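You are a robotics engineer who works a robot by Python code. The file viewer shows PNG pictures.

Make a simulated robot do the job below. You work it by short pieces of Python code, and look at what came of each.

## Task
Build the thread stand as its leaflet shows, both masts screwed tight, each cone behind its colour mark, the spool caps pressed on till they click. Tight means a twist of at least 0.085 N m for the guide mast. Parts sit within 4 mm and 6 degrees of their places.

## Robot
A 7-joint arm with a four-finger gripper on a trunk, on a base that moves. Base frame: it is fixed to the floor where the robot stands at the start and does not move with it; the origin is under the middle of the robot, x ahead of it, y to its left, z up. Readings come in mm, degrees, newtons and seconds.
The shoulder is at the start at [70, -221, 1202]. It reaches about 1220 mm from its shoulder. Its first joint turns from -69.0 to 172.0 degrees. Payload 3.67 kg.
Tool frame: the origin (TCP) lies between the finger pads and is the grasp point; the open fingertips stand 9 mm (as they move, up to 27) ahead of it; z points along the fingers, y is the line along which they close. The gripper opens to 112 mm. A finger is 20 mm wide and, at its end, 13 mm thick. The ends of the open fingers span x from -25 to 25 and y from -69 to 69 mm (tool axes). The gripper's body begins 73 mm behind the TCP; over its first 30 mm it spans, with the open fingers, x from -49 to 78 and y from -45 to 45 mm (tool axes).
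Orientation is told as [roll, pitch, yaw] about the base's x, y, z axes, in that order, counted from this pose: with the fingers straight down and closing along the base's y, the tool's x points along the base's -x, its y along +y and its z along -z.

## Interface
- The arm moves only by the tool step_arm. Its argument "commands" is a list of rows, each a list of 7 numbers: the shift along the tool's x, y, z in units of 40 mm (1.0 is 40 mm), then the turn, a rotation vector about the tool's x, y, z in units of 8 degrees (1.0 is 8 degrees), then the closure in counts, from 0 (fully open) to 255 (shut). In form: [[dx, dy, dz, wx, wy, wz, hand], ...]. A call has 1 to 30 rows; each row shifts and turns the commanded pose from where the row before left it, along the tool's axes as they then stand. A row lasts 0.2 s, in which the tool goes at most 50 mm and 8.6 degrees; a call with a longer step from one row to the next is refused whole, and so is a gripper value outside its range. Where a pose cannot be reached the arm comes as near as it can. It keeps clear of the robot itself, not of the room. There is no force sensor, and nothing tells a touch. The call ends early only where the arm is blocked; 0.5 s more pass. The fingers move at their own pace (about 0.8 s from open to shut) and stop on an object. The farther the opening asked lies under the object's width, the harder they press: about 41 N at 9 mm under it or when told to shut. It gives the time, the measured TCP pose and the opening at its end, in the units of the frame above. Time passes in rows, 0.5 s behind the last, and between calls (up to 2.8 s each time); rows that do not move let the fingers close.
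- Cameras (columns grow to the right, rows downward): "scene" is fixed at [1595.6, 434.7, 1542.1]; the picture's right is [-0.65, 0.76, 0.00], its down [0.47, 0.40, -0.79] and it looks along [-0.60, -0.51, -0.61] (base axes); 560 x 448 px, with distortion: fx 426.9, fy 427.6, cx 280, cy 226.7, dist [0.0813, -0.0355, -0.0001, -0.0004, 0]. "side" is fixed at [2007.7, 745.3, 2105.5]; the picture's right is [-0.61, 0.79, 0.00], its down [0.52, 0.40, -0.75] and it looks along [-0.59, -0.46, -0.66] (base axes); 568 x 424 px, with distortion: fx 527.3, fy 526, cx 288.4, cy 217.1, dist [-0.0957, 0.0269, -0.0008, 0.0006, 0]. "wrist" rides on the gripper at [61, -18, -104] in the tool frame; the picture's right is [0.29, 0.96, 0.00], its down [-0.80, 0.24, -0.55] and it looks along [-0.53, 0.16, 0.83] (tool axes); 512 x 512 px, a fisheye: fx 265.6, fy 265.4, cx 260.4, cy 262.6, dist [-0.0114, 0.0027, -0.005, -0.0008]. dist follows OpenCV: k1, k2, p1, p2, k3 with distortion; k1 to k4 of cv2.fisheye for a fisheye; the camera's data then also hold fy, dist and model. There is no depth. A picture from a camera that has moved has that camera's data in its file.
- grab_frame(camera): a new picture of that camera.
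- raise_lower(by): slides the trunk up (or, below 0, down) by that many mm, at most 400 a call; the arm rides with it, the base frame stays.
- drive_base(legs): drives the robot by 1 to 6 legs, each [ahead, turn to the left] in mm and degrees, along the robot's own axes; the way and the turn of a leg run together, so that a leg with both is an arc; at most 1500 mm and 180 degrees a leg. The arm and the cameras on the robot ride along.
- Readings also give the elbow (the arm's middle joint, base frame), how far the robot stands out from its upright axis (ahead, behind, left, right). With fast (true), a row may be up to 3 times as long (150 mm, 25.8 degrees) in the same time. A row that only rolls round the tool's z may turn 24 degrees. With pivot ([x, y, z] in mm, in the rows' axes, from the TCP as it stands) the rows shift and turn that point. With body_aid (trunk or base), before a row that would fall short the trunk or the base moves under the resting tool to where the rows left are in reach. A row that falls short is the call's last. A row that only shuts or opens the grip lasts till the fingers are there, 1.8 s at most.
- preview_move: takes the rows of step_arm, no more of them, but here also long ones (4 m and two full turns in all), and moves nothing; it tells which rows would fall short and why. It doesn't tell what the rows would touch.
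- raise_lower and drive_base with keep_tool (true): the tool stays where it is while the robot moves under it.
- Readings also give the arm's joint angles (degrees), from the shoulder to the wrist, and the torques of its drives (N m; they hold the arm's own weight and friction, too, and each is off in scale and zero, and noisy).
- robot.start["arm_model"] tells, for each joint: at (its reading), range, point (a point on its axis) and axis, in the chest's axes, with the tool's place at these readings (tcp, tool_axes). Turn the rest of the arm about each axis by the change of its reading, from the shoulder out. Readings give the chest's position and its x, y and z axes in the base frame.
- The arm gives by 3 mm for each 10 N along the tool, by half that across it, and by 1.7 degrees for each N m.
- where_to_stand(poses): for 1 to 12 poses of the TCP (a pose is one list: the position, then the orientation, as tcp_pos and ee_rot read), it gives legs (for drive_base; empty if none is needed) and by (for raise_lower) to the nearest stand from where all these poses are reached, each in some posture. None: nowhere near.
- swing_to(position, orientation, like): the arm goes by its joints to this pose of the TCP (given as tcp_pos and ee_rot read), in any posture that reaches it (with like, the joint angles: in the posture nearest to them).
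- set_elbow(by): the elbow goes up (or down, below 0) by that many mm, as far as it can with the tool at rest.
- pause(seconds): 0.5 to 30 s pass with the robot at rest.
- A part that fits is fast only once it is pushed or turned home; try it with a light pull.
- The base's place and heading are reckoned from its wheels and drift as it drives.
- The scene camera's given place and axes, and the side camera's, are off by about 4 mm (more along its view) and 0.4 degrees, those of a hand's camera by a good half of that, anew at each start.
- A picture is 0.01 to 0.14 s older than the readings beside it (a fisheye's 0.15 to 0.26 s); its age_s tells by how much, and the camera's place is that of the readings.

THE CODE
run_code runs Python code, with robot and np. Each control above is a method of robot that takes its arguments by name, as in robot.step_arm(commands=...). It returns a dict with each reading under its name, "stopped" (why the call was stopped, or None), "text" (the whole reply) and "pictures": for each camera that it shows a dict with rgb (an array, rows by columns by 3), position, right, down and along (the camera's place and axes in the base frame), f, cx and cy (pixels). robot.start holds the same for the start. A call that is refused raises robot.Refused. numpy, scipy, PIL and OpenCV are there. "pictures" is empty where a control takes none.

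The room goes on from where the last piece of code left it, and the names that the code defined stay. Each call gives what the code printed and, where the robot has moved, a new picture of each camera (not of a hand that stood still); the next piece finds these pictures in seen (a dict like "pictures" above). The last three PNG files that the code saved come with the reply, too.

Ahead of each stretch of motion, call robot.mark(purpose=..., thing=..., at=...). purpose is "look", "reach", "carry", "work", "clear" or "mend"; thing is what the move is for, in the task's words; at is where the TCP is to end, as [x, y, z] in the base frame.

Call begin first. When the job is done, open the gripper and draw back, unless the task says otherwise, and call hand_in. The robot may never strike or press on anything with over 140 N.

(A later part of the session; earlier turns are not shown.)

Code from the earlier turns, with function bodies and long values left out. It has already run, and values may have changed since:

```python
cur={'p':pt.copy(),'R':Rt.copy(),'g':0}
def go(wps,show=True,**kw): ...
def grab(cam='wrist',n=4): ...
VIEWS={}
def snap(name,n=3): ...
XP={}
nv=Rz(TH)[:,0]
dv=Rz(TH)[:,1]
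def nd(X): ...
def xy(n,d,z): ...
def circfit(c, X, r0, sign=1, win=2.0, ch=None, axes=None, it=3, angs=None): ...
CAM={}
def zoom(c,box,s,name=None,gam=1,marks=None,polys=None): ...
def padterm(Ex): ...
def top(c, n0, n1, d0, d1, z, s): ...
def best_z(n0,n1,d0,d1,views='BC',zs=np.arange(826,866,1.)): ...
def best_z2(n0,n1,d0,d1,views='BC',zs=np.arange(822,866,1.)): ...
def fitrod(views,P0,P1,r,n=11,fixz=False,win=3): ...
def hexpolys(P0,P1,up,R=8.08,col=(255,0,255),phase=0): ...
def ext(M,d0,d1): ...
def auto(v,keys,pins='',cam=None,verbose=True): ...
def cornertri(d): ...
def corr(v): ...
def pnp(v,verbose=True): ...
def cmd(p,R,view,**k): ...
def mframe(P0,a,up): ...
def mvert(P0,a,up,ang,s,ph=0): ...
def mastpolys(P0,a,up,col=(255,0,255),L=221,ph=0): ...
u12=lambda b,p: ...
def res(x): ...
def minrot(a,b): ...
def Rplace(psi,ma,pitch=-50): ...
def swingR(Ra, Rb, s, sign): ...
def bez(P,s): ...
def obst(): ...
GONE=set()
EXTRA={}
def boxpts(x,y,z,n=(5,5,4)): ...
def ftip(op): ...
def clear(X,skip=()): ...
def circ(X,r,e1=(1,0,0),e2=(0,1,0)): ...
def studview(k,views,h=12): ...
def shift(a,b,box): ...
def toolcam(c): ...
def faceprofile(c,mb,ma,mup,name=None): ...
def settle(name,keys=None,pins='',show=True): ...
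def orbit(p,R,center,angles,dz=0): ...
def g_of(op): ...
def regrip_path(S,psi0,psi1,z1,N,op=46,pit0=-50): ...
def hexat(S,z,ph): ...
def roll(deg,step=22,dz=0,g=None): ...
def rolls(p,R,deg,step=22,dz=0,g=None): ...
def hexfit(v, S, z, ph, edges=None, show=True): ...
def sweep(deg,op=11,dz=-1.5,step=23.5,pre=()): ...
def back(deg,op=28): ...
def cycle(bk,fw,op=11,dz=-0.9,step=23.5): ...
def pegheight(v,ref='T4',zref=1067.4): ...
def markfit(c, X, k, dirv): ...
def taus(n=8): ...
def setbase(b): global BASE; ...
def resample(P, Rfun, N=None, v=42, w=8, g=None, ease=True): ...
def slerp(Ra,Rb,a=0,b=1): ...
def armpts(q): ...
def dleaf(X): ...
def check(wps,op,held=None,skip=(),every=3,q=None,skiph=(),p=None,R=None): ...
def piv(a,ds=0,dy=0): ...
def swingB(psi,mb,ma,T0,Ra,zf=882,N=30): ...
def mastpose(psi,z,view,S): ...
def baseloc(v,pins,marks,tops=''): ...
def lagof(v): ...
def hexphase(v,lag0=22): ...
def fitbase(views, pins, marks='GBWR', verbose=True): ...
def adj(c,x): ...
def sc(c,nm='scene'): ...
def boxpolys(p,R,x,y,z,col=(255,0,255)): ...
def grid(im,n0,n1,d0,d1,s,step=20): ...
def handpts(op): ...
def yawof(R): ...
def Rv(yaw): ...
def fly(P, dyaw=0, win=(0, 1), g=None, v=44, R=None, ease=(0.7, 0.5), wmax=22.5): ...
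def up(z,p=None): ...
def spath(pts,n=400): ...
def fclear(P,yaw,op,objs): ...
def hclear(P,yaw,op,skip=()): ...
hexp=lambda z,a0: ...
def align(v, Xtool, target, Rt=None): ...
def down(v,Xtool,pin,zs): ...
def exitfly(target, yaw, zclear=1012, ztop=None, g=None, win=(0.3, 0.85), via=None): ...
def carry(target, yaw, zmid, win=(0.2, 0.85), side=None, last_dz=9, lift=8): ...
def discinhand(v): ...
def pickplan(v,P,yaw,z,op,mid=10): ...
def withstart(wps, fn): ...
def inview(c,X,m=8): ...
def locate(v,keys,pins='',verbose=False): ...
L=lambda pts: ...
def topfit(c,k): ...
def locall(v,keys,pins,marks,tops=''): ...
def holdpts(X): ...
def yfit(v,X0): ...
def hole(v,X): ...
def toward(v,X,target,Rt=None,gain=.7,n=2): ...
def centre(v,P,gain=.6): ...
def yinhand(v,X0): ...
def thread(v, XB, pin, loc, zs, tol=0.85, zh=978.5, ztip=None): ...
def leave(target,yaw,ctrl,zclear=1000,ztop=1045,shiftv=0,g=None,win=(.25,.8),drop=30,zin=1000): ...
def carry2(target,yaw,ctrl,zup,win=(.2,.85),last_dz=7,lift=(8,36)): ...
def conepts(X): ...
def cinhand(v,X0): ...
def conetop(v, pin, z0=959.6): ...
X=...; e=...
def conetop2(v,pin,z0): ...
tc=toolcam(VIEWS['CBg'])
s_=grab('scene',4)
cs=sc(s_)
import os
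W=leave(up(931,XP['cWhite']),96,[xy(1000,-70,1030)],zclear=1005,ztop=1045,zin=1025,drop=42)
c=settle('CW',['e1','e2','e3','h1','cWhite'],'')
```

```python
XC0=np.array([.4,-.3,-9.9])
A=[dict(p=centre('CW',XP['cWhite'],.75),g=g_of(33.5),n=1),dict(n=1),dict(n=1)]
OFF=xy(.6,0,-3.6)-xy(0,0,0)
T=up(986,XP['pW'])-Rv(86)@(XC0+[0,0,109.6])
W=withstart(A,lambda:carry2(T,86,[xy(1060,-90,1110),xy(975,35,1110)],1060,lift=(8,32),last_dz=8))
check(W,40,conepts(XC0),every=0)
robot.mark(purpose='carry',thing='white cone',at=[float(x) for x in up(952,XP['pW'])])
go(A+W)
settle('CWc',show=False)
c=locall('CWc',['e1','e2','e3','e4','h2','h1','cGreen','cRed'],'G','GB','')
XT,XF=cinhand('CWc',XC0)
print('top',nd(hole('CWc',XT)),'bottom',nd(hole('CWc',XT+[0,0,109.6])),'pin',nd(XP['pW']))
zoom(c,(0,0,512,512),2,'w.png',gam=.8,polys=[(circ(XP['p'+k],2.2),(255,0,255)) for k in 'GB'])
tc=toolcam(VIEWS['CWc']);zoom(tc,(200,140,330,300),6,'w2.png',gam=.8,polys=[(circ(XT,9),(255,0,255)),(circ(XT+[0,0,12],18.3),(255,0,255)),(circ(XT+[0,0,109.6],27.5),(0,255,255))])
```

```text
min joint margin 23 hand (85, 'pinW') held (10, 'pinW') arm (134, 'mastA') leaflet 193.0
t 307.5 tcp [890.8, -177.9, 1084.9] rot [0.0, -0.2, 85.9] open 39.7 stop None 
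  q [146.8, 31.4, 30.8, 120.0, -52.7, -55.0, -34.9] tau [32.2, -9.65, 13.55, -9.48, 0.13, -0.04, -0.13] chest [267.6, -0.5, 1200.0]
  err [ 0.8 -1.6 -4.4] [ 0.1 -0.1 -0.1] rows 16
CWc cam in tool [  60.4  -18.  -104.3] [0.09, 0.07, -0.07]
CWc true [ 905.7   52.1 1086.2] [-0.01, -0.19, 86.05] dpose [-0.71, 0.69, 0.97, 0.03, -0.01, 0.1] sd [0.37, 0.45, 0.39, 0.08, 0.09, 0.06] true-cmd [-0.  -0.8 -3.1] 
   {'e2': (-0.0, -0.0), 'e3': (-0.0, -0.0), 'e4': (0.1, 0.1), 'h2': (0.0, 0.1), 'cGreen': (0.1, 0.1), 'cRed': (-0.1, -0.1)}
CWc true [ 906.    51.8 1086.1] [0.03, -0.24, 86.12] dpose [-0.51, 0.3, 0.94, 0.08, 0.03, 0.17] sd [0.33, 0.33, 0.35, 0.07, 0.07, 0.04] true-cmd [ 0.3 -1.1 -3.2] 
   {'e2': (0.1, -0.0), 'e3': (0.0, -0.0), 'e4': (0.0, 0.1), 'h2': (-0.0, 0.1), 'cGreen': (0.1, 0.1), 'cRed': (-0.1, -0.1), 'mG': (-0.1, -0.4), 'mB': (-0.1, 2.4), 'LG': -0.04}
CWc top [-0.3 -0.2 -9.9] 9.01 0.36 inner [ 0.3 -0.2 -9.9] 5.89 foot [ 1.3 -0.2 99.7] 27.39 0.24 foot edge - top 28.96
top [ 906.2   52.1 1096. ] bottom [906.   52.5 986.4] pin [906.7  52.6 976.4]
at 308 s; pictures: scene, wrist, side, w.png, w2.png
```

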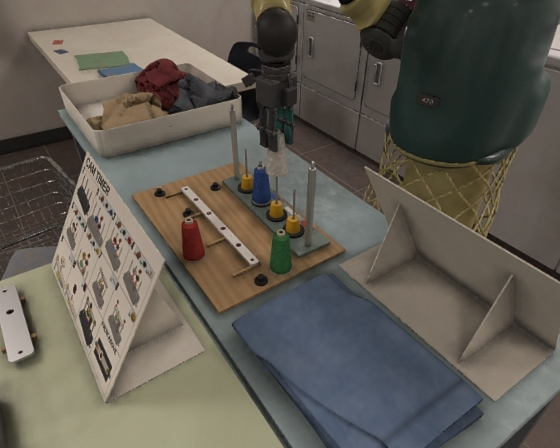

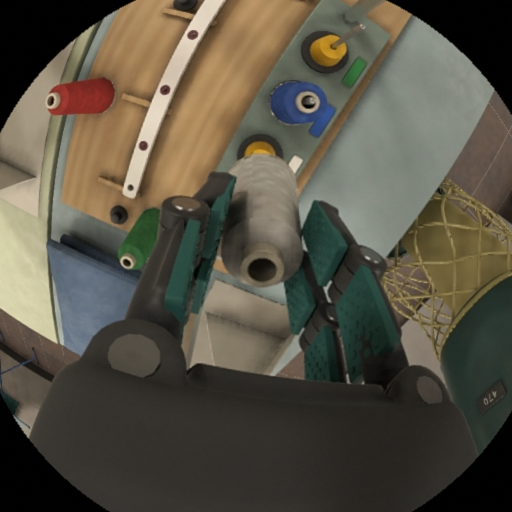

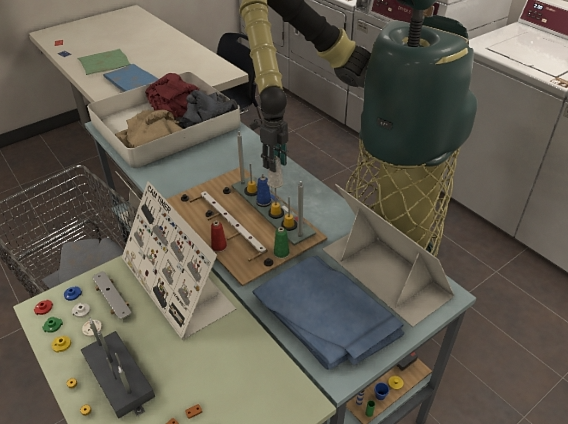

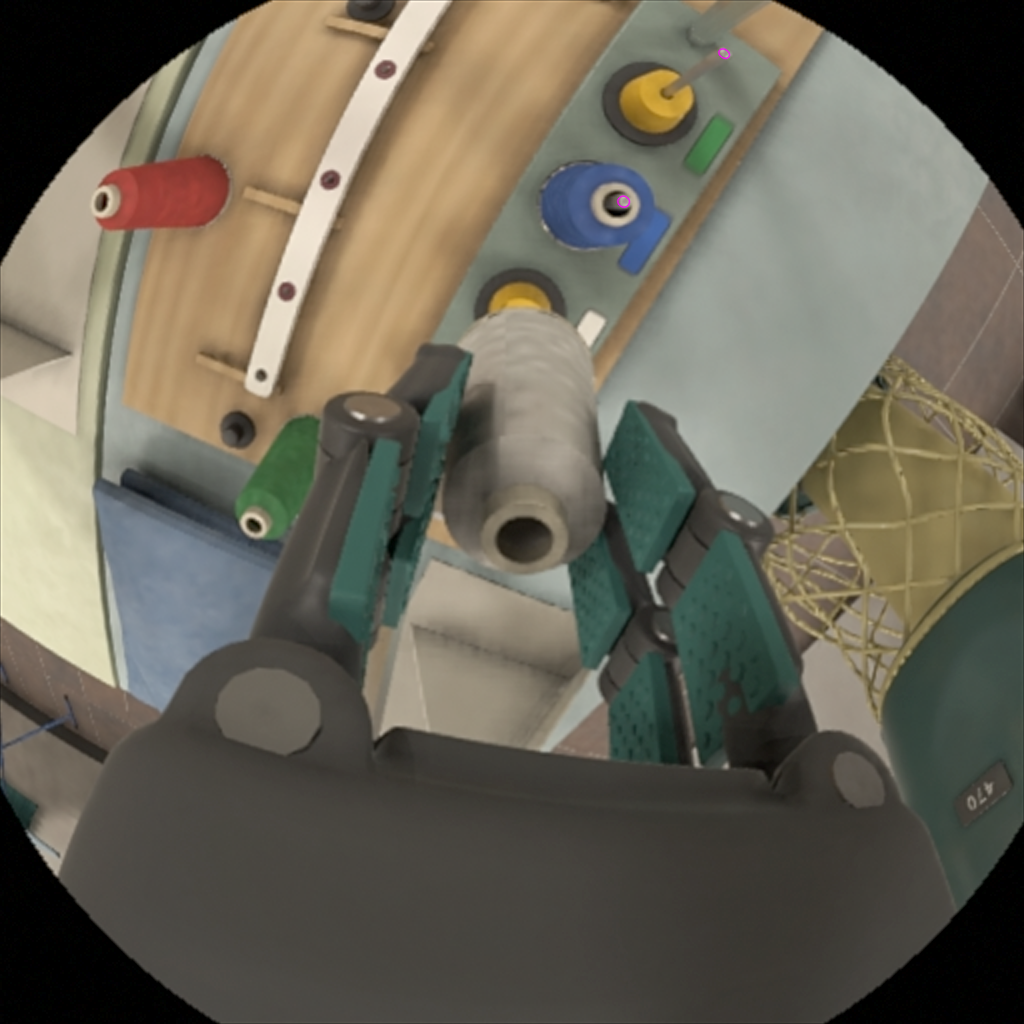

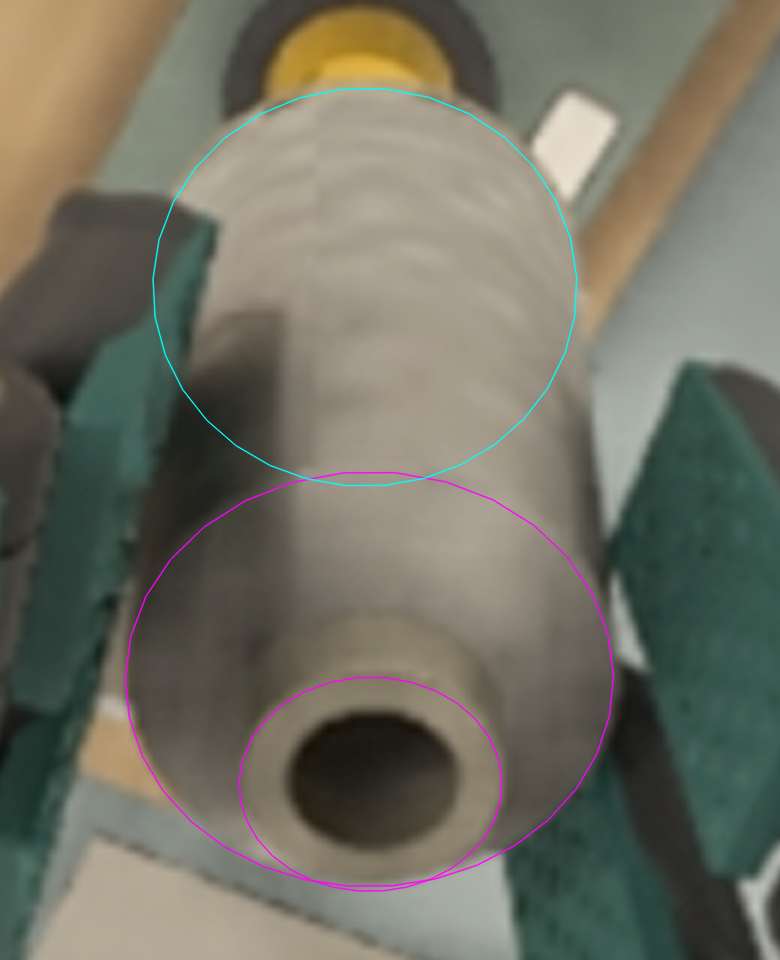

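```python
XM=np.array([.5,-.2,-9.9+109.6])
W=down('CWc',XM,XP['pW'],[972,945,912,888,875,864,856,852.3])
go(W)
robot.mark(purpose='clear',thing='white cone',at=[float(x) for x in up(1010)])
go([dict(g=g_of(56)),dict(n=1)],show=False)
snap('CWg')
XP['cB2']=up(962.4,XP['pB'])
c=locall('CWg',['e1','e2','e3','e4','h2','h1'],'','','B')
def conetop(v,pin,z0=962.4):
    c=CAM[v];X=up(z0,pin);cp=c['position'];yaw=yawof(c['TR'])+180
    for it in range(3):
        Xo,ro,eo=circfit(c,X,5.85,1,1.3,None,angs=np.r_[-130:131:7.5]+yaw);X=cp+(Xo-cp)*5.87/ro
    return X,eo
for v,k in(('CBg','B'),('CWg','W')):
    X,e=conetop(v,XP['p'+k]);print(nd(X),round(e,2),nd(XP['p'+k]))
zoom(c,(200,140,330,320),6,'w.png',gam=.8,polys=[(circ(up(962.4,XP['pW']),9),(255,0,255)),(circ(XP['pW'],2.2),(255,0,255)),(circ(up(852.8,XP['pW']),27.5),(0,255,255))])
```

```text
t 310.1 tcp [891.6, -176.3, 953.2] rot [0.0, -0.2, 85.8] open 39.7 stop None 
  q [136.5, 26.4, 25.6, 121.1, -62.2, -41.5, -28.4] tau [36.87, -7.17, 12.46, -5.82, 0.16, -0.22, 0.03] chest [266.8, -1.9, 1202.8]
  err [ 0.9 -1.1 -2. ] [ 0.3 -0.1 -0.2] rows 8
CWg cam in tool [  60.1  -18.4 -103.6] [0.11, 0.07, -0.1]
CWg true [906.3  54.5 953.1] [-0.32, 0.14, 86.12] dpose [-0.25, 0.7, 0.49, 0.01, -0.01, 0.06] sd [0.29, 0.31, 0.43, 0.09, 0.09, 0.08] true-cmd [ 0.1  0.3 -2. ] 
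   {'e3': (-0.0, -0.0), 'e4': (0.0, 0.0), 'h2': (0.0, 0.1)}
CWg true [906.7  54.7 952.5] [-0.31, 0.12, 86.11] dpose [0.21, 0.83, -0.13, 0.03, 0.0, 0.05] sd [0.18, 0.13, 0.3, 0.07, 0.09, 0.05] true-cmd [ 0.5  0.5 -2.6] 
   {'e3': (0.0, -0.2), 'e4': (-0.0, 0.1), 'h2': (0.0, 0.3), 'pB': (-0.2, 0.0)}
[904.2 -26.8 962.9] 0.07 [904.5 -27.4 976.4]
[907.9  53.6 962.9] 0.06 [906.7  52.6 976.4]
at 311 s; pictures: scene, wrist, side, w.png
```

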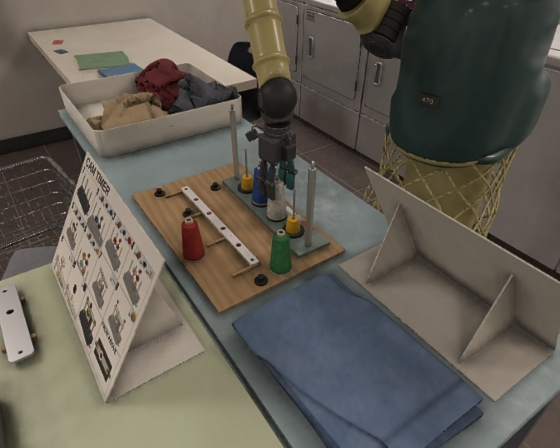

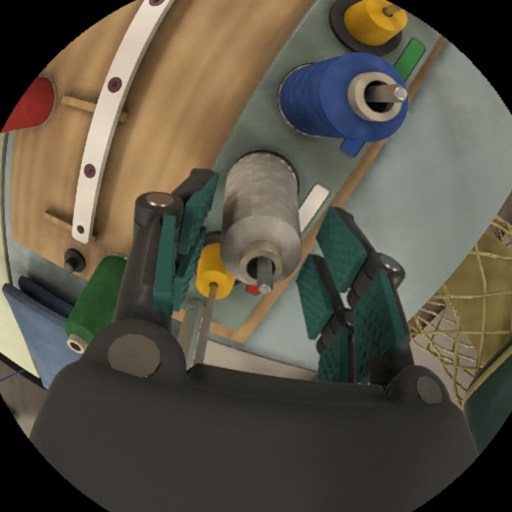

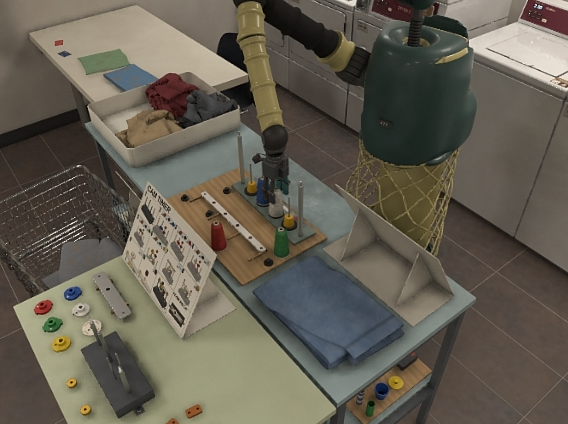

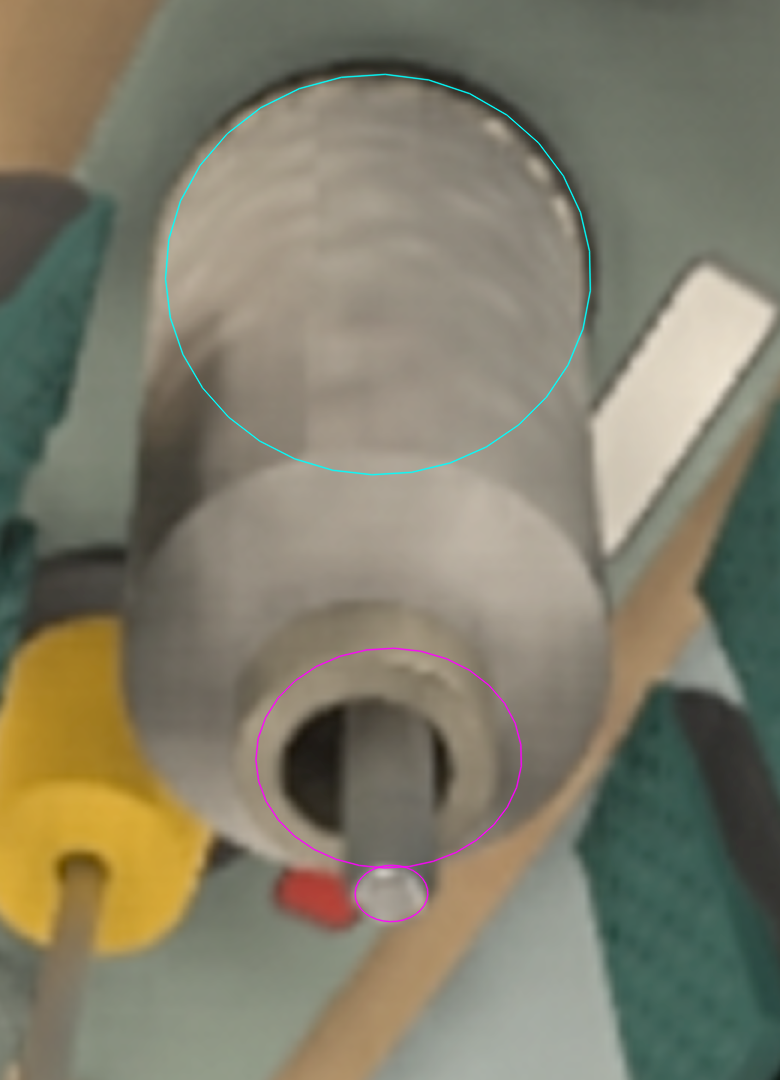

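```python
EXTRA['coneW']=(*XP['pW'][:2],21,963)
GONE.add('cRed')
OFF=xy(.6,-.3,-2.8)-xy(0,0,0)
W=leave(up(931,XP['cRed']),78,[xy(1030,55,1025)],zclear=1005,ztop=1045,zin=1020,drop=42)
check(W,55,every=0,skip=('coneW',))
robot.mark(purpose='reach',thing='red cone',at=[float(x) for x in up(931,XP['cRed'])])
go(W)
c=settle('CR',['e1','e2','e3','e4','h1','h2','cRed'],'')
print(c['TR'].T@(XP['cRed']-c['Tp']))
zoom(c,(0,0,512,512),2,'w.png',gam=.8)
```

```text
min joint margin 23 hand (20, 'pinW') held (999, '') arm (91, 'mastB') leaflet 178.0
t 314.3 tcp [1132.9, -232.8, 930.3] rot [0.1, 0.1, 78.0] open 56.3 stop None 
  q [119.2, 24.8, 32.0, 83.2, -51.0, -55.0, -46.4] tau [49.33, -5.18, 14.12, -8.83, 0.0, -0.08, 0.06] chest [266.9, -1.8, 1202.9]
  err [ 0.4  0.8 -3.5] [ 0.  0. -0.] rows 12
t 314.8 tcp [1133.0, -232.8, 930.5] rot [0.1, 0.1, 78.0] open 56.3 stop None 
  q [119.2, 24.8, 32.0, 83.2, -51.0, -55.0, -46.4] tau [48.36, -6.46, 14.15, -8.27, 0.15, -0.07, -0.11] chest [266.9, -1.8, 1202.9]
CR cam in tool [  61.   -18.6 -102.9] [-0.05, -0.12, -0.07]
CR true [1155.1   59.1  930.3] [0.09, 0.03, 78.01] dpose [-0.42, -0.05, 0.36, 0.04, 0.04, 0.01] sd [0.1, 0.21, 0.31, 0.09, 0.07, 0.07] true-cmd [ 0.2  0.7 -3.5] 
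   {'e2': (-0.0, -0.0), 'e3': (0.1, 0.1), 'cRed': (-0.0, -0.0)}
[  1.   -0.3 -11.1]
at 315 s; pictures: scene, wrist, side, w.png
```

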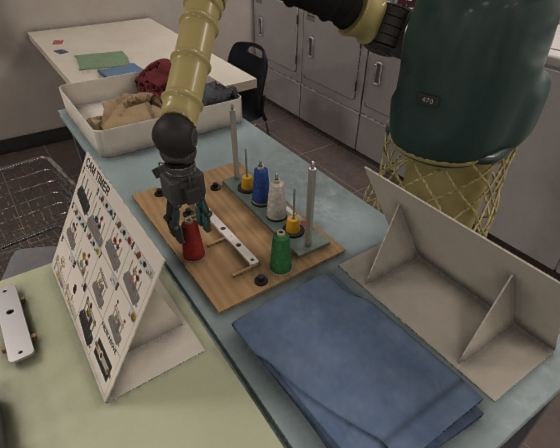

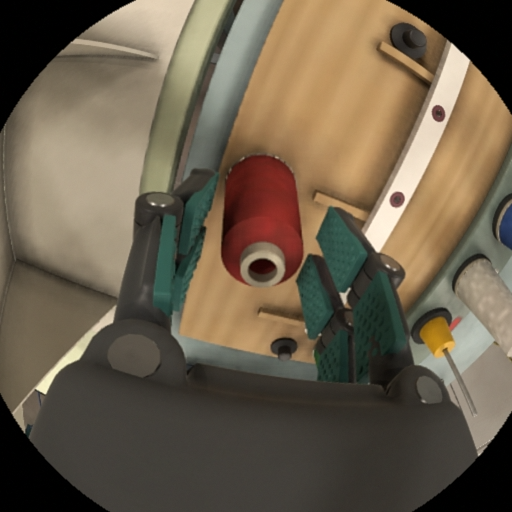

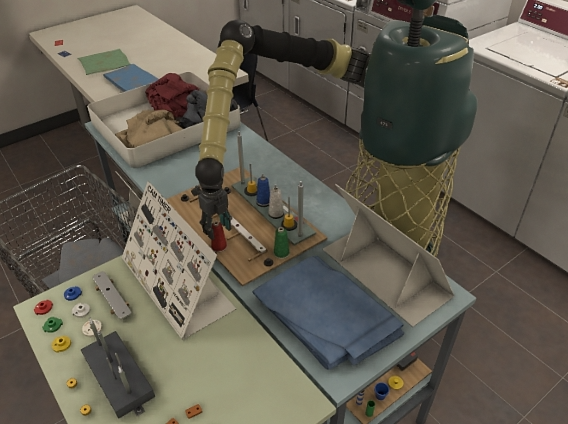

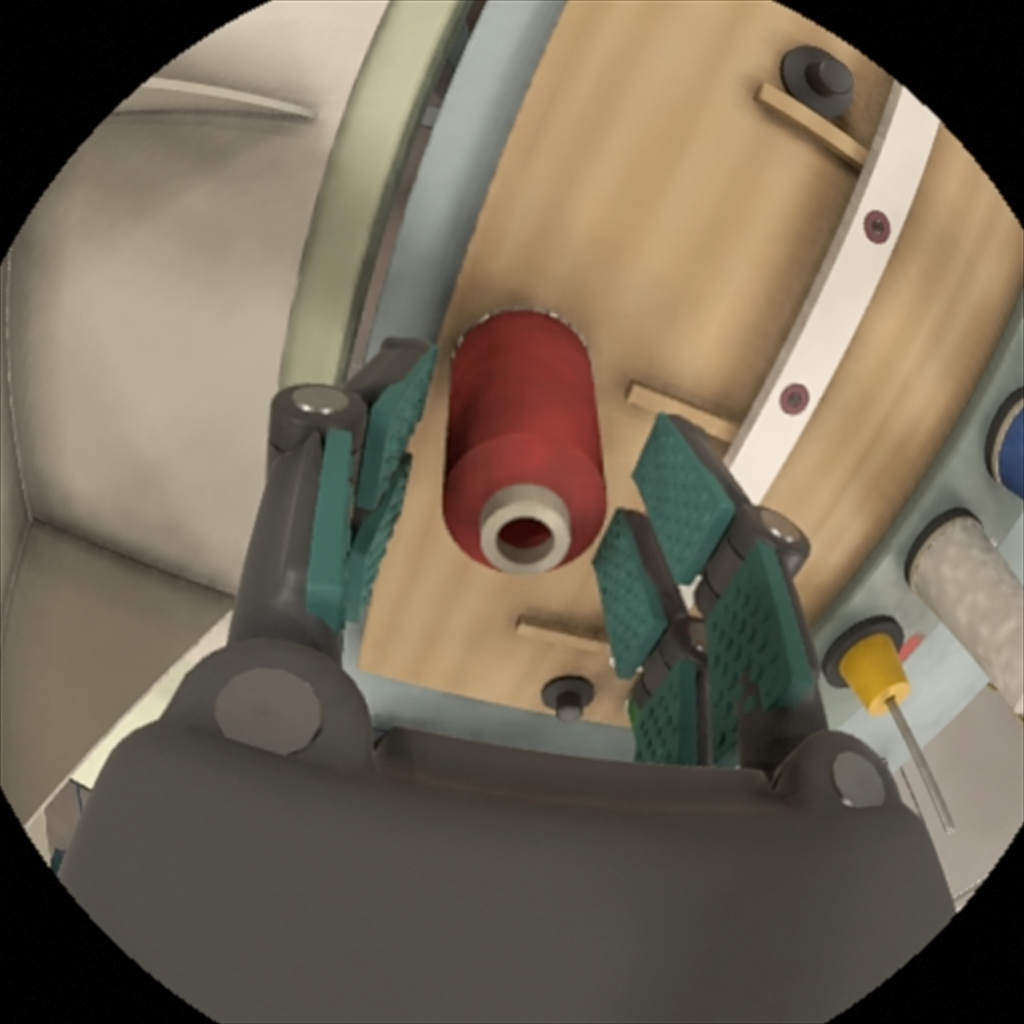

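```python
XC0=np.array([.7,-.3,-11.1])
A=[dict(g=g_of(33.5)),dict(n=1)]
OFF=xy(.4,-.3,-3.8)-xy(0,0,0)
T=up(986,XP['pR'])-Rv(74)@(XC0+[0,0,109.6])
W=withstart(A,lambda:carry2(T,74,[xy(1100,70,1110),xy(975,118,1110)],1060,lift=(8,32),last_dz=8))
check(W,40,conepts(XC0),every=0)
robot.mark(purpose='carry',thing='red cone',at=[float(x) for x in up(952,XP['pR'])])
go(A+W)
settle('CRc',show=False)
c=locall('CRc',['e1','e2','e3','e4','h2','h1','cGreen'],'','','WB')
XT,XF=cinhand('CRc',XC0)
print('top',nd(hole('CRc',XT)),'bottom',nd(hole('CRc',XT+[0,0,109.6])),'pin',nd(XP['pR']))
zoom(c,(0,0,512,512),2,'w.png',gam=.8,polys=[(circ(XP['p'+k],2.2),(255,0,255)) for k in 'WB'])
tc=toolcam(VIEWS['CRc']);zoom(tc,(200,140,330,300),6,'w2.png',gam=.8,polys=[(circ(XT,9),(255,0,255)),(circ(XT+[0,0,12],18.3),(255,0,255)),(circ(XT+[0,0,109.6],27.5),(0,255,255))])
```

```text
min joint margin 26 hand (34, 'mastB') held (10, 'pinR') arm (127, 'mastB') leaflet 114.0
t 318.3 tcp [913.2, -98.2, 1086.4] rot [-0.1, -0.2, 74.1] open 39.2 stop None 
  q [143.9, 22.1, 34.2, 115.5, -47.3, -52.3, -21.2] tau [35.74, -4.49, 12.57, -9.18, 0.07, 0.03, -0.11] chest [266.8, -0.1, 1201.7]
  err [ 0.5  0.7 -1.9] [ 0.3 -0.3  0.1] rows 14
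CRc cam in tool [  60.2  -17.  -103.4] [0.12, 0.03, -0.09]
CRc true [ 907.2  134.4 1086.1] [-0.11, -0.12, 74.2] dpose [-0.81, 0.21, 0.01, -0.02, 0.02, 0.05] sd [0.4, 0.42, 0.45, 0.08, 0.09, 0.07] true-cmd [-1.   0.8 -2.2] 
   {'e3': (-0.0, -0.0), 'e4': (-0.0, 0.0), 'h2': (0.1, -0.0), 'cGreen': (0.1, 0.1)}
CRc true [ 907.7  134.3 1085.9] [-0.05, -0.12, 74.24] dpose [-0.4, 0.07, -0.27, -0.01, 0.09, 0.09] sd [0.32, 0.3, 0.41, 0.07, 0.08, 0.06] true-cmd [-0.6  0.8 -2.4] 
   {'e3': (0.0, -0.1), 'e4': (0.0, 0.0), 'h2': (0.1, 0.0), 'cGreen': (0.2, 0.2), 'pW': (-0.2, -0.1), 'pB': (-0.4, 0.0)}
CRc top [  1.3  -0.3 -11.1] 8.95 0.07 inner [  1.   -0.3 -11.1] 5.82 foot [-0.9 -0.7 98.5] 28.3 0.19 foot edge - top 26.16
top [ 908.  133. 1097.] bottom [908.  133.3 987.4] pin [908.9 132.5 976.4]
at 319 s; pictures: scene, wrist, side, w.png, w2.png
```

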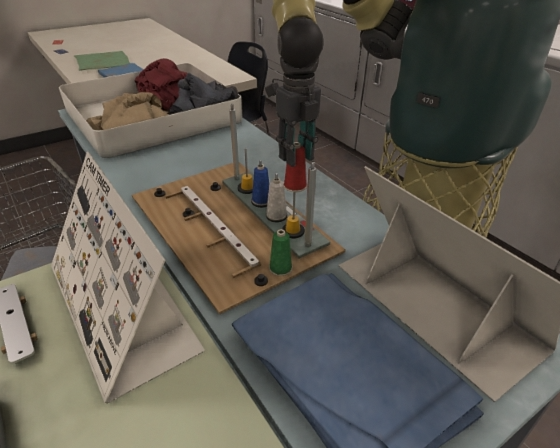

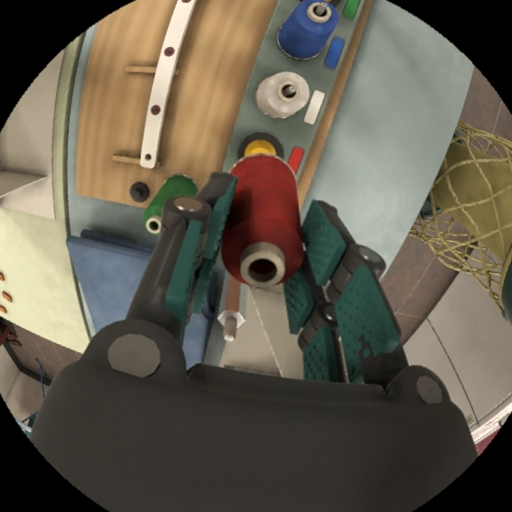

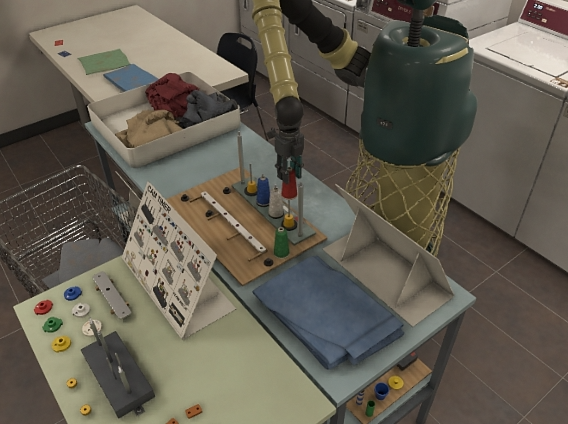

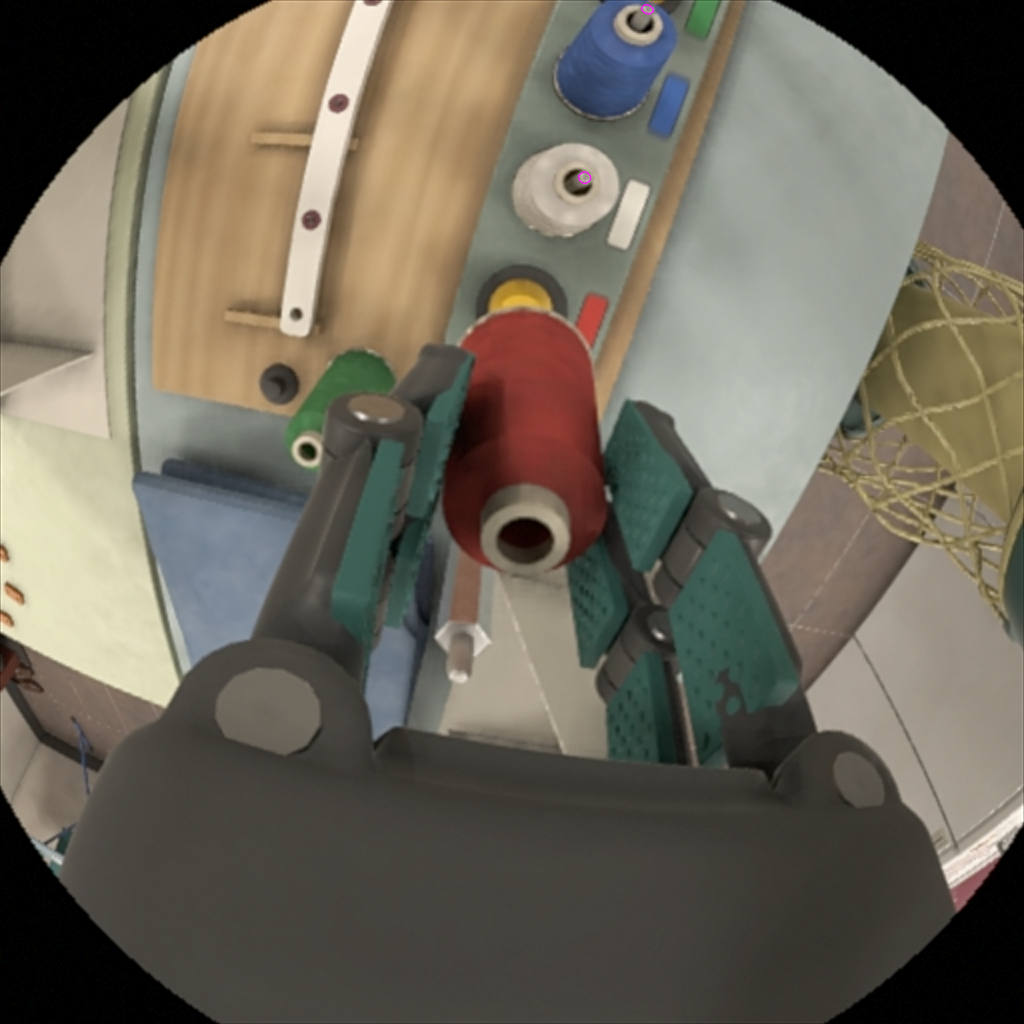

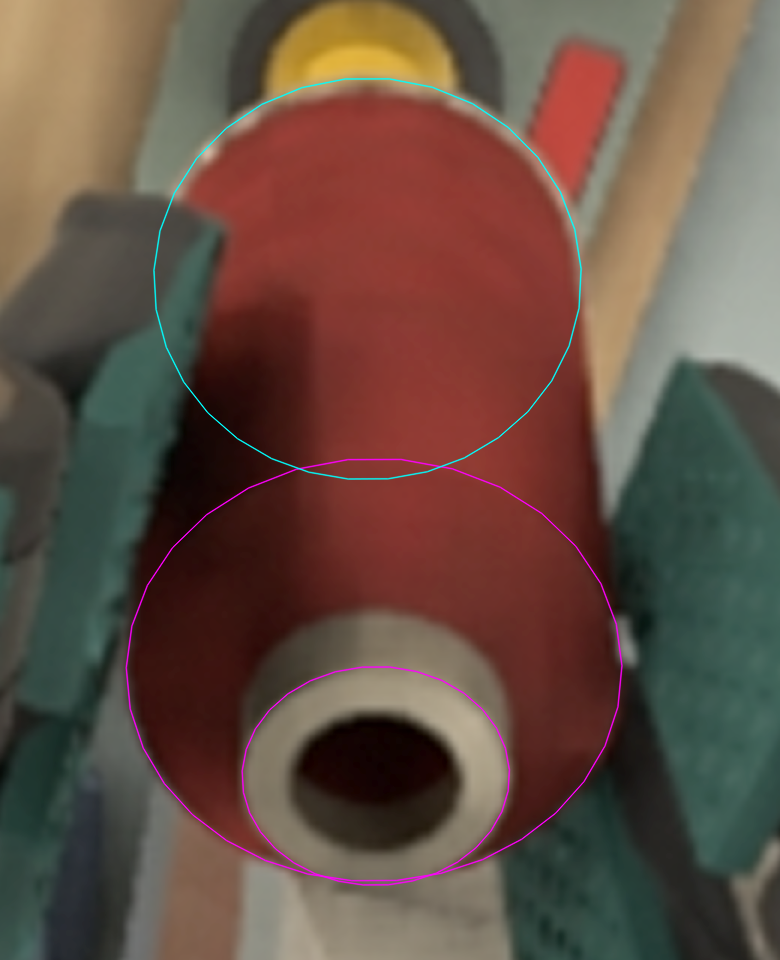

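```python
XM=np.array([1.0,-.3,-11.1+109.6])
W=down('CRc',XM,XP['pR']-nv*.5-dv*.2,[972,945,912,888,875,864,857,853.6])
go(W)
robot.mark(purpose='clear',thing='red cone',at=[float(x) for x in up(1010)])
go([dict(g=g_of(56)),dict(n=1)],show=False)
snap('CRg')
c=locall('CRg',['e1','e2','e3','e4','h2','h1'],'','','W')
X,e=conetop('CRg',XP['pR']);print(nd(X),round(e,2),nd(XP['pR']))
zoom(c,(200,140,330,320),6,'w.png',gam=.8,polys=[(circ(up(962.8,XP['pR']),9),(255,0,255)),(circ(XP['pR'],2.2),(255,0,255)),(circ(up(852.8,XP['pR']),27.5),(0,255,255))])
EXTRA['coneR']=(*XP['pR'][:2],21,963)
GONE.add('cGreen')
print([(y,hclear(up(931,XP['cGreen']),y,56)) for y in(60,74,85,95,108,120,135)])
```

```text
t 320.8 tcp [912.1, -99.8, 952.2] rot [0.2, 0.1, 74.0] open 39.2 stop None 
  q [134.6, 16.9, 28.4, 116.6, -54.7, -39.5, -16.1] tau [38.32, -1.29, 10.64, -7.77, 0.0, -0.18, -0.13] chest [266.6, -0.3, 1201.8]
  err [-0.8  0.2 -2.3] [ 0.2  0.  -0. ] rows 8
CRg cam in tool [  60.6  -18.7 -103.1] [0.16, 0.04, -0.14]
CRg true [908.  132.2 951.9] [0.15, 0.12, 74.18] dpose [-0.41, 0.14, 0.48, -0.06, 0.01, 0.11] sd [0.32, 0.33, 0.41, 0.1, 0.09, 0.09] true-cmd [-0.7 -0.4 -2.6] 
   {'e3': (-0.1, -0.1), 'e4': (0.1, -0.0), 'h2': (0.2, 0.1)}
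CRg true [908.6 132.2 951.5] [0.22, 0.11, 74.18] dpose [0.13, 0.02, 0.05, -0.02, 0.08, 0.11] sd [0.17, 0.12, 0.39, 0.07, 0.1, 0.06] true-cmd [-0.1 -0.4 -3.1] 
   {'e3': (-0.1, -0.3), 'e4': (0.1, 0.1), 'h2': (0.2, 0.4), 'pW': (-0.2, -0.0)}
[908.1 131.1 962.3] 0.03 [908.9 132.5 976.4]
[(60, (28, 'mastB')), (74, (34, 'mastB')), (85, (36, 'mastB')), (95, (35, 'mastB')), (108, (29, 'mastB')), (120, (28, 'mastB')), (135, (34, 'mastB'))]
at 322 s; pictures: scene, wrist, side, w.png
```

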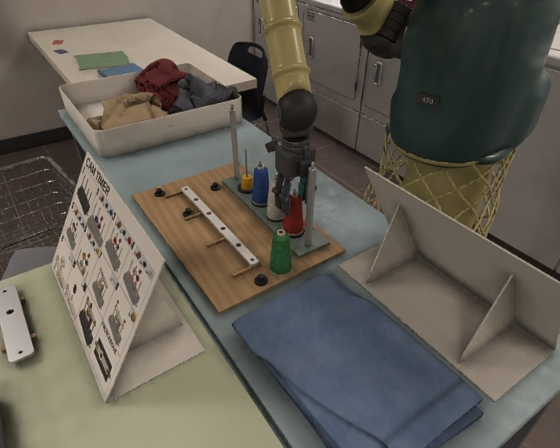

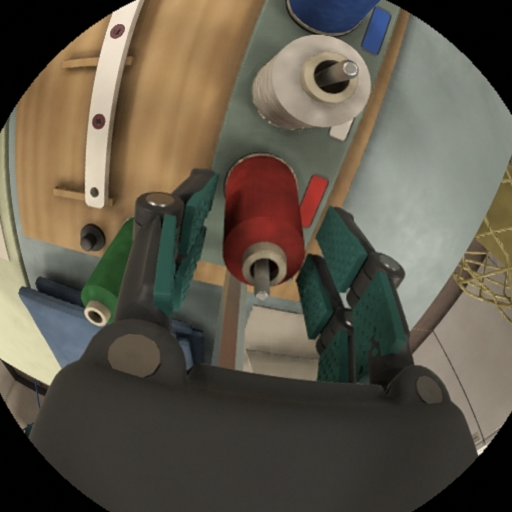

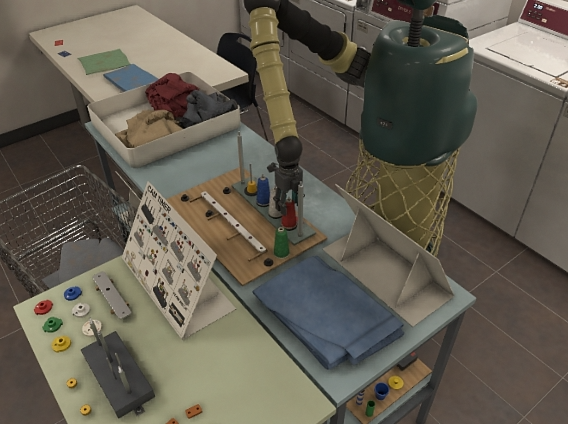

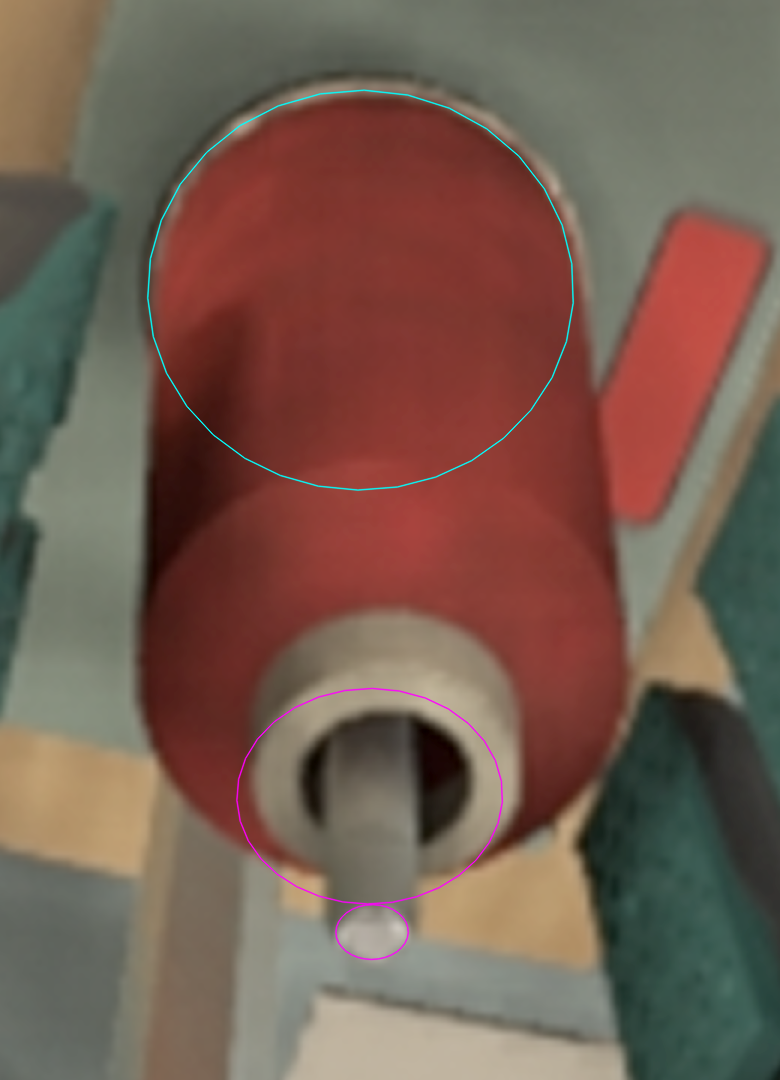

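```python
OFF=xy(.6,-.3,-2.8)-xy(0,0,0)
W=leave(up(931,XP['cGreen']),84,[xy(990,110,1030),xy(1015,190,1025)],zclear=1005,ztop=1045,zin=1020,drop=42,shiftv=-dv*3,win=(.4,.9))
check(W,56,every=1,skip=('coneR',))
```

```text
0 [909. 131. 974.] [ 0.  0. 74.] step 20 0.0 q [136.  18.  29. 116. -53. -42. -17.] hand (7, 'mastB') held (999, '') arm (27, 'mastB') elbow z 1541.0
1 [ 909.  130. 1005.] [ 0.  0. 74.] step 31 0.0 q [139.  19.  31. 117. -52. -45. -19.] hand (9, 'mastB') held (999, '') arm (52, 'mastB') elbow z 1554.0
2 [ 930.  129. 1027.] [ 0.  0. 74.] step 31 0.0 q [139.  21.  32. 114. -50. -48. -21.] hand (19, 'mastB') held (999, '') arm (73, 'mastB') elbow z 1553.0
3 [ 968.  143. 1030.] [ 0.  0. 74.] step 41 0.0 q [136.  20.  33. 108. -49. -51. -24.] hand (16, 'mastB') held (999, '') arm (79, 'mastB') elbow z 1538.0
4 [ 995.  173. 1023.] [ 0.  0. 78.] step 41 4.4 q [132.  18.  35. 102. -49. -53. -29.] hand (25, 'mastB') held (999, '') arm (79, 'mastB') elbow z 1517.0
5 [1005.  207. 1003.] [ 0.  0. 83.] step 40 4.4 q [129.  15.  37.  98. -49. -53. -33.] hand (36, 'mastB') held (999, '') arm (68, 'mastB') elbow z 1496.0
6 [1003.  215.  976.] [ 0.  0. 84.] step 29 1.1 q [127.  14.  37.  98. -50. -51. -33.] hand (36, 'mastB') held (999, '') arm (50, 'mastB') elbow z 1482.0
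7 [1003.  215.  946.] [ 0.  0. 84.] step 29 0.0 q [125.  13.  36.  98. -51. -49. -32.] hand (36, 'mastB') held (999, '') arm (36, 'mastB') elbow z 1468.0
8 [1003.  215.  934.] [ 0.  0. 84.] step 13 0.0 q [124.  13.  35.  98. -52. -48. -32.] hand (36, 'mastB') held (999, '') arm (32, 'mastB') elbow z 1462.0
min joint margin 27 hand (7, 'mastB') held (999, '') arm (27, 'mastB') leaflet 102.0
at 322 s; pictures: none, as the robot has not moved
```

```python
W=leave(up(931,XP['cGreen']),84,[xy(995,98,1030),xy(1020,190,1025)],zclear=1005,ztop=1045,zin=1020,drop=42,shiftv=-dv*3,win=(.4,.9))
check(W[2:],56,every=0,skip=('coneR',))
robot.mark(purpose='reach',thing='green cone',at=[float(x) for x in up(931,XP['cGreen'])])
go(W)
c=settle('CG',['e1','e2','e3','e4','h1','h2','cGreen'],'')
print(c['TR'].T@(XP['cGreen']-c['Tp']))
zoom(c,(0,0,512,512),2,'w.png',gam=.8)
```

```text
min joint margin 30 hand (18, 'mastB') held (999, '') arm (32, 'mastB') leaflet 114.0
t 324.1 tcp [1026.4, -43.4, 931.8] rot [-0.1, 0.2, 83.8] open 56.2 stop None 
  q [123.8, 13.0, 34.9, 97.8, -52.1, -47.5, -31.0] tau [45.73, 0.65, 13.76, -8.13, 0.09, 0.01, -0.07] chest [268.5, -0.5, 1201.7]
  err [ 1.1  0.7 -2. ] [ 0.  -0.3 -0.2] rows 10
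t 324.6 tcp [1026.3, -43.0, 932.2] rot [-0.2, 0.2, 83.8] open 56.2 stop None 
  q [123.9, 13.0, 34.9, 97.9, -52.1, -47.4, -31.0] tau [45.91, 1.49, 13.36, -8.45, 0.12, -0.11, -0.05] chest [268.5, -0.1, 1201.7]
CG cam in tool [  61.6  -17.5 -102.4] [-0.02, -0.08, -0.09]
CG true [1003.9  216.2  931.8] [-0.24, 0.19, 83.84] dpose [-0.0, 0.39, 0.39, -0.01, 0.01, 0.02] sd [0.09, 0.16, 0.27, 0.09, 0.08, 0.07] true-cmd [ 0.4  1.3 -2. ] 
   {'e4': (-0.0, -0.1), 'h2': (0.1, 0.2), 'cGreen': (-0.0, 0.0)}
[ 1.7 -0.  -9.7]
at 325 s; pictures: scene, wrist, side, w.png
```

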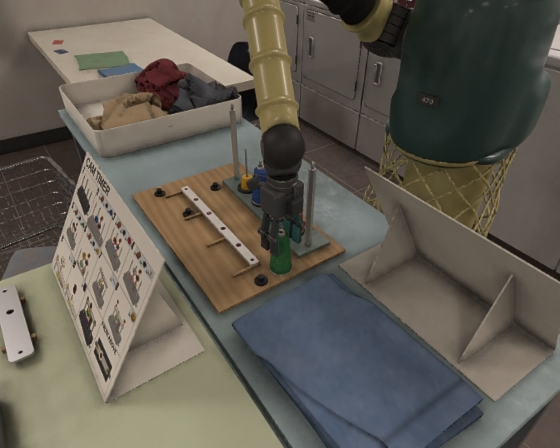

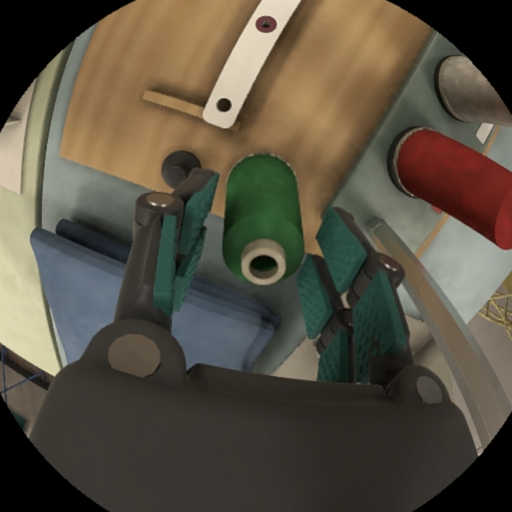

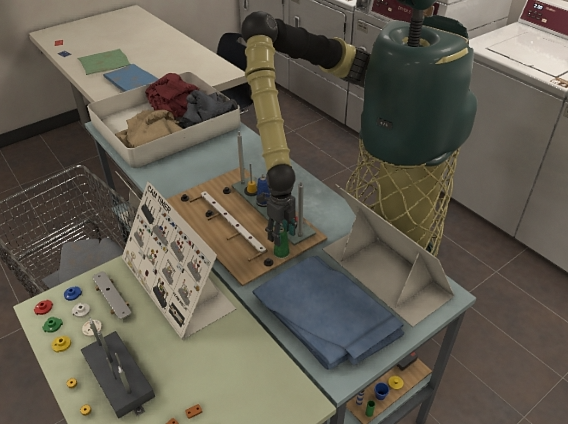

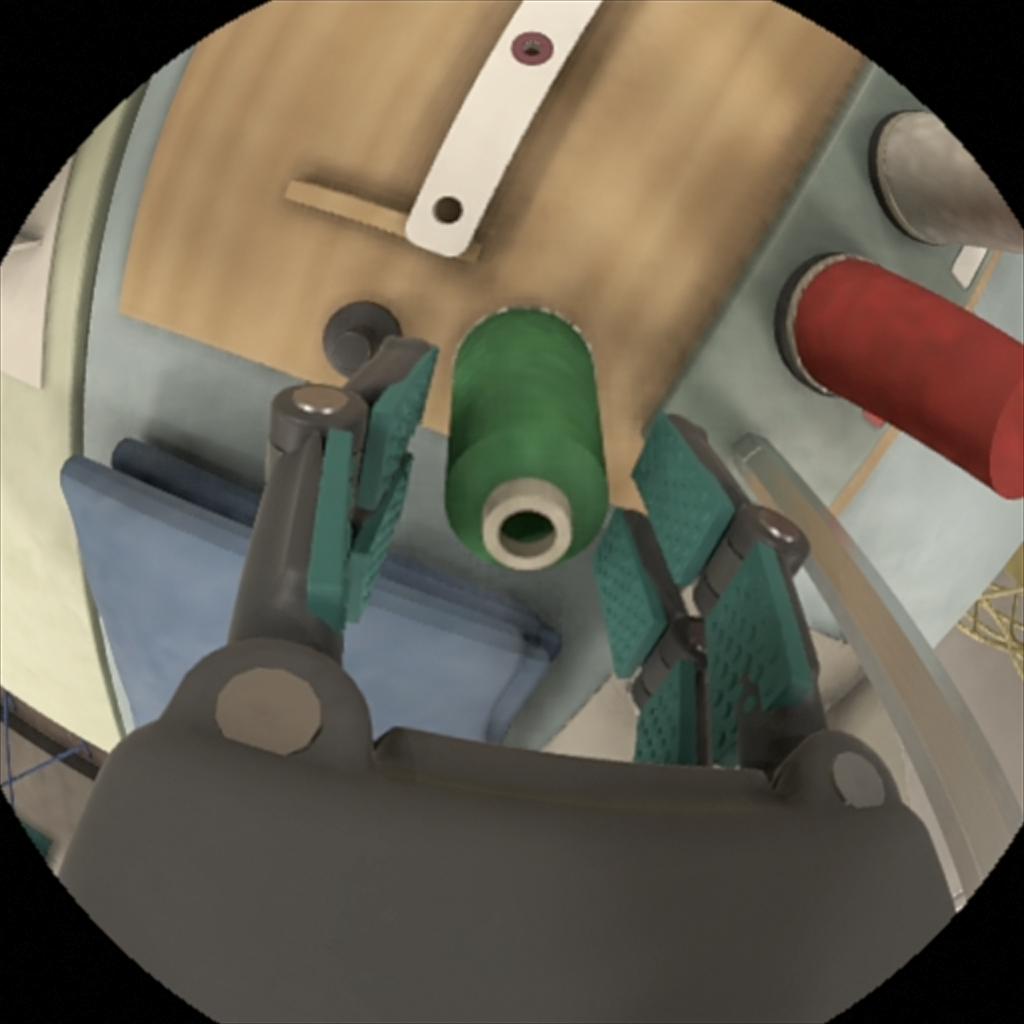

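```python
zoom(c,(370,40,512,210),6,'s.png',gam=.55,polys=[(circ(up(z,XP['pR']),r),col) for z,r,col in((843.9,29,(255,0,255)),(850,29,(0,255,255)))])
XC0=np.array([.6,-.3,-9.7])
A=[dict(p=centre('CG',XP['cGreen'],.6),g=g_of(33.5),n=1),dict(n=1),dict(n=1)]
OFF=xy(.2,-.4,-3.8)-xy(0,0,0)
T=up(986,XP['pG'])-Rv(108)@(XC0+[0,0,109.6])
W=withstart(A,lambda:carry2(T,108,[xy(1020,110,1110),xy(990,-70,1110)],1060,lift=(8,32),last_dz=8))
check(W,40,conepts(XC0),every=0)
robot.mark(purpose='carry',thing='green cone',at=[float(x) for x in up(952,XP['pG'])])
go(A+W)
settle('CGc',show=False)
c=locall('CGc',['e1','e2','e3','e4','h2','h1'],'','','')
XT,XF=cinhand('CGc',XC0)
print('top',nd(hole('CGc',XT)),'bottom',nd(hole('CGc',XT+[0,0,109.6])),'pin',nd(XP['pG']))
zoom(c,(0,0,512,512),2,'w.png',gam=.8,polys=[(circ(up(1081.5,XP['s1']),2.3),(255,0,255))])
tc=toolcam(VIEWS['CGc']);zoom(tc,(200,140,330,300),6,'w2.png',gam=.8,polys=[(circ(XT,9),(255,0,255)),(circ(XT+[0,0,12],18.3),(255,0,255)),(circ(XT+[0,0,109.6],27.5),(0,255,255))])
```

```text
min joint margin 14 hand (19, 'mastA') held (10, 'pinG') arm (34, 'mastB') leaflet 119.0
t 328.8 tcp [846.8, -331.0, 1085.0] rot [0.0, 0.1, 107.8] open 39.2 stop None 
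  q [154.8, 52.1, 23.3, 124.7, -64.4, -66.2, -62.6] tau [26.62, -23.43, 15.33, -7.51, -0.02, -0.09, -0.03] chest [267.8, -1.0, 1202.3]
  err [ 1.  -1.3 -4.7] [ 0.1 -0.2 -0.2] rows 17
CGc cam in tool [  59.7  -18.7 -104.3] [0.09, 0.09, -0.21]
CGc true [ 901.6 -107.8 1086.3] [-0.04, 0.11, 107.97] dpose [-1.02, -0.32, 1.14, 0.02, 0.0, 0.05] sd [0.41, 0.41, 0.48, 0.08, 0.09, 0.05] true-cmd [ 0.1 -1.2 -3.4] 
   {'e1': (-0.0, -0.0), 'e2': (0.0, -0.1), 'e3': (-0.0, -0.0), 'e4': (0.0, 0.1), 'h2': (-0.0, 0.1), 'h1': (0.1, -0.0)}
CGc true [ 901.6 -107.8 1086.3] [-0.04, 0.11, 107.97] dpose [-1.02, -0.32, 1.14, 0.02, 0.0, 0.05] sd [0.41, 0.41, 0.48, 0.08, 0.09, 0.05] true-cmd [ 0.1 -1.2 -3.4] 
   {'e1': (-0.0, -0.0), 'e2': (0.0, -0.1), 'e3': (-0.0, -0.0), 'e4': (0.0, 0.1), 'h2': (-0.0, 0.1), 'h1': (0.1, -0.0)}
CGc top [ 1.4 -0.5 -9.7] 9.08 0.11 inner [ 1.  -0.3 -9.7] 5.94 foot [-2.2 -0.1 99.9] 29.59 0.28 foot edge - top 25.99
top [ 902.8 -108.7 1096. ] bottom [ 903.  -108.9  986.4] pin [ 902.3 -107.4  976.4]
at 329 s; pictures: scene, wrist, side, s.png, w.png, w2.png
```

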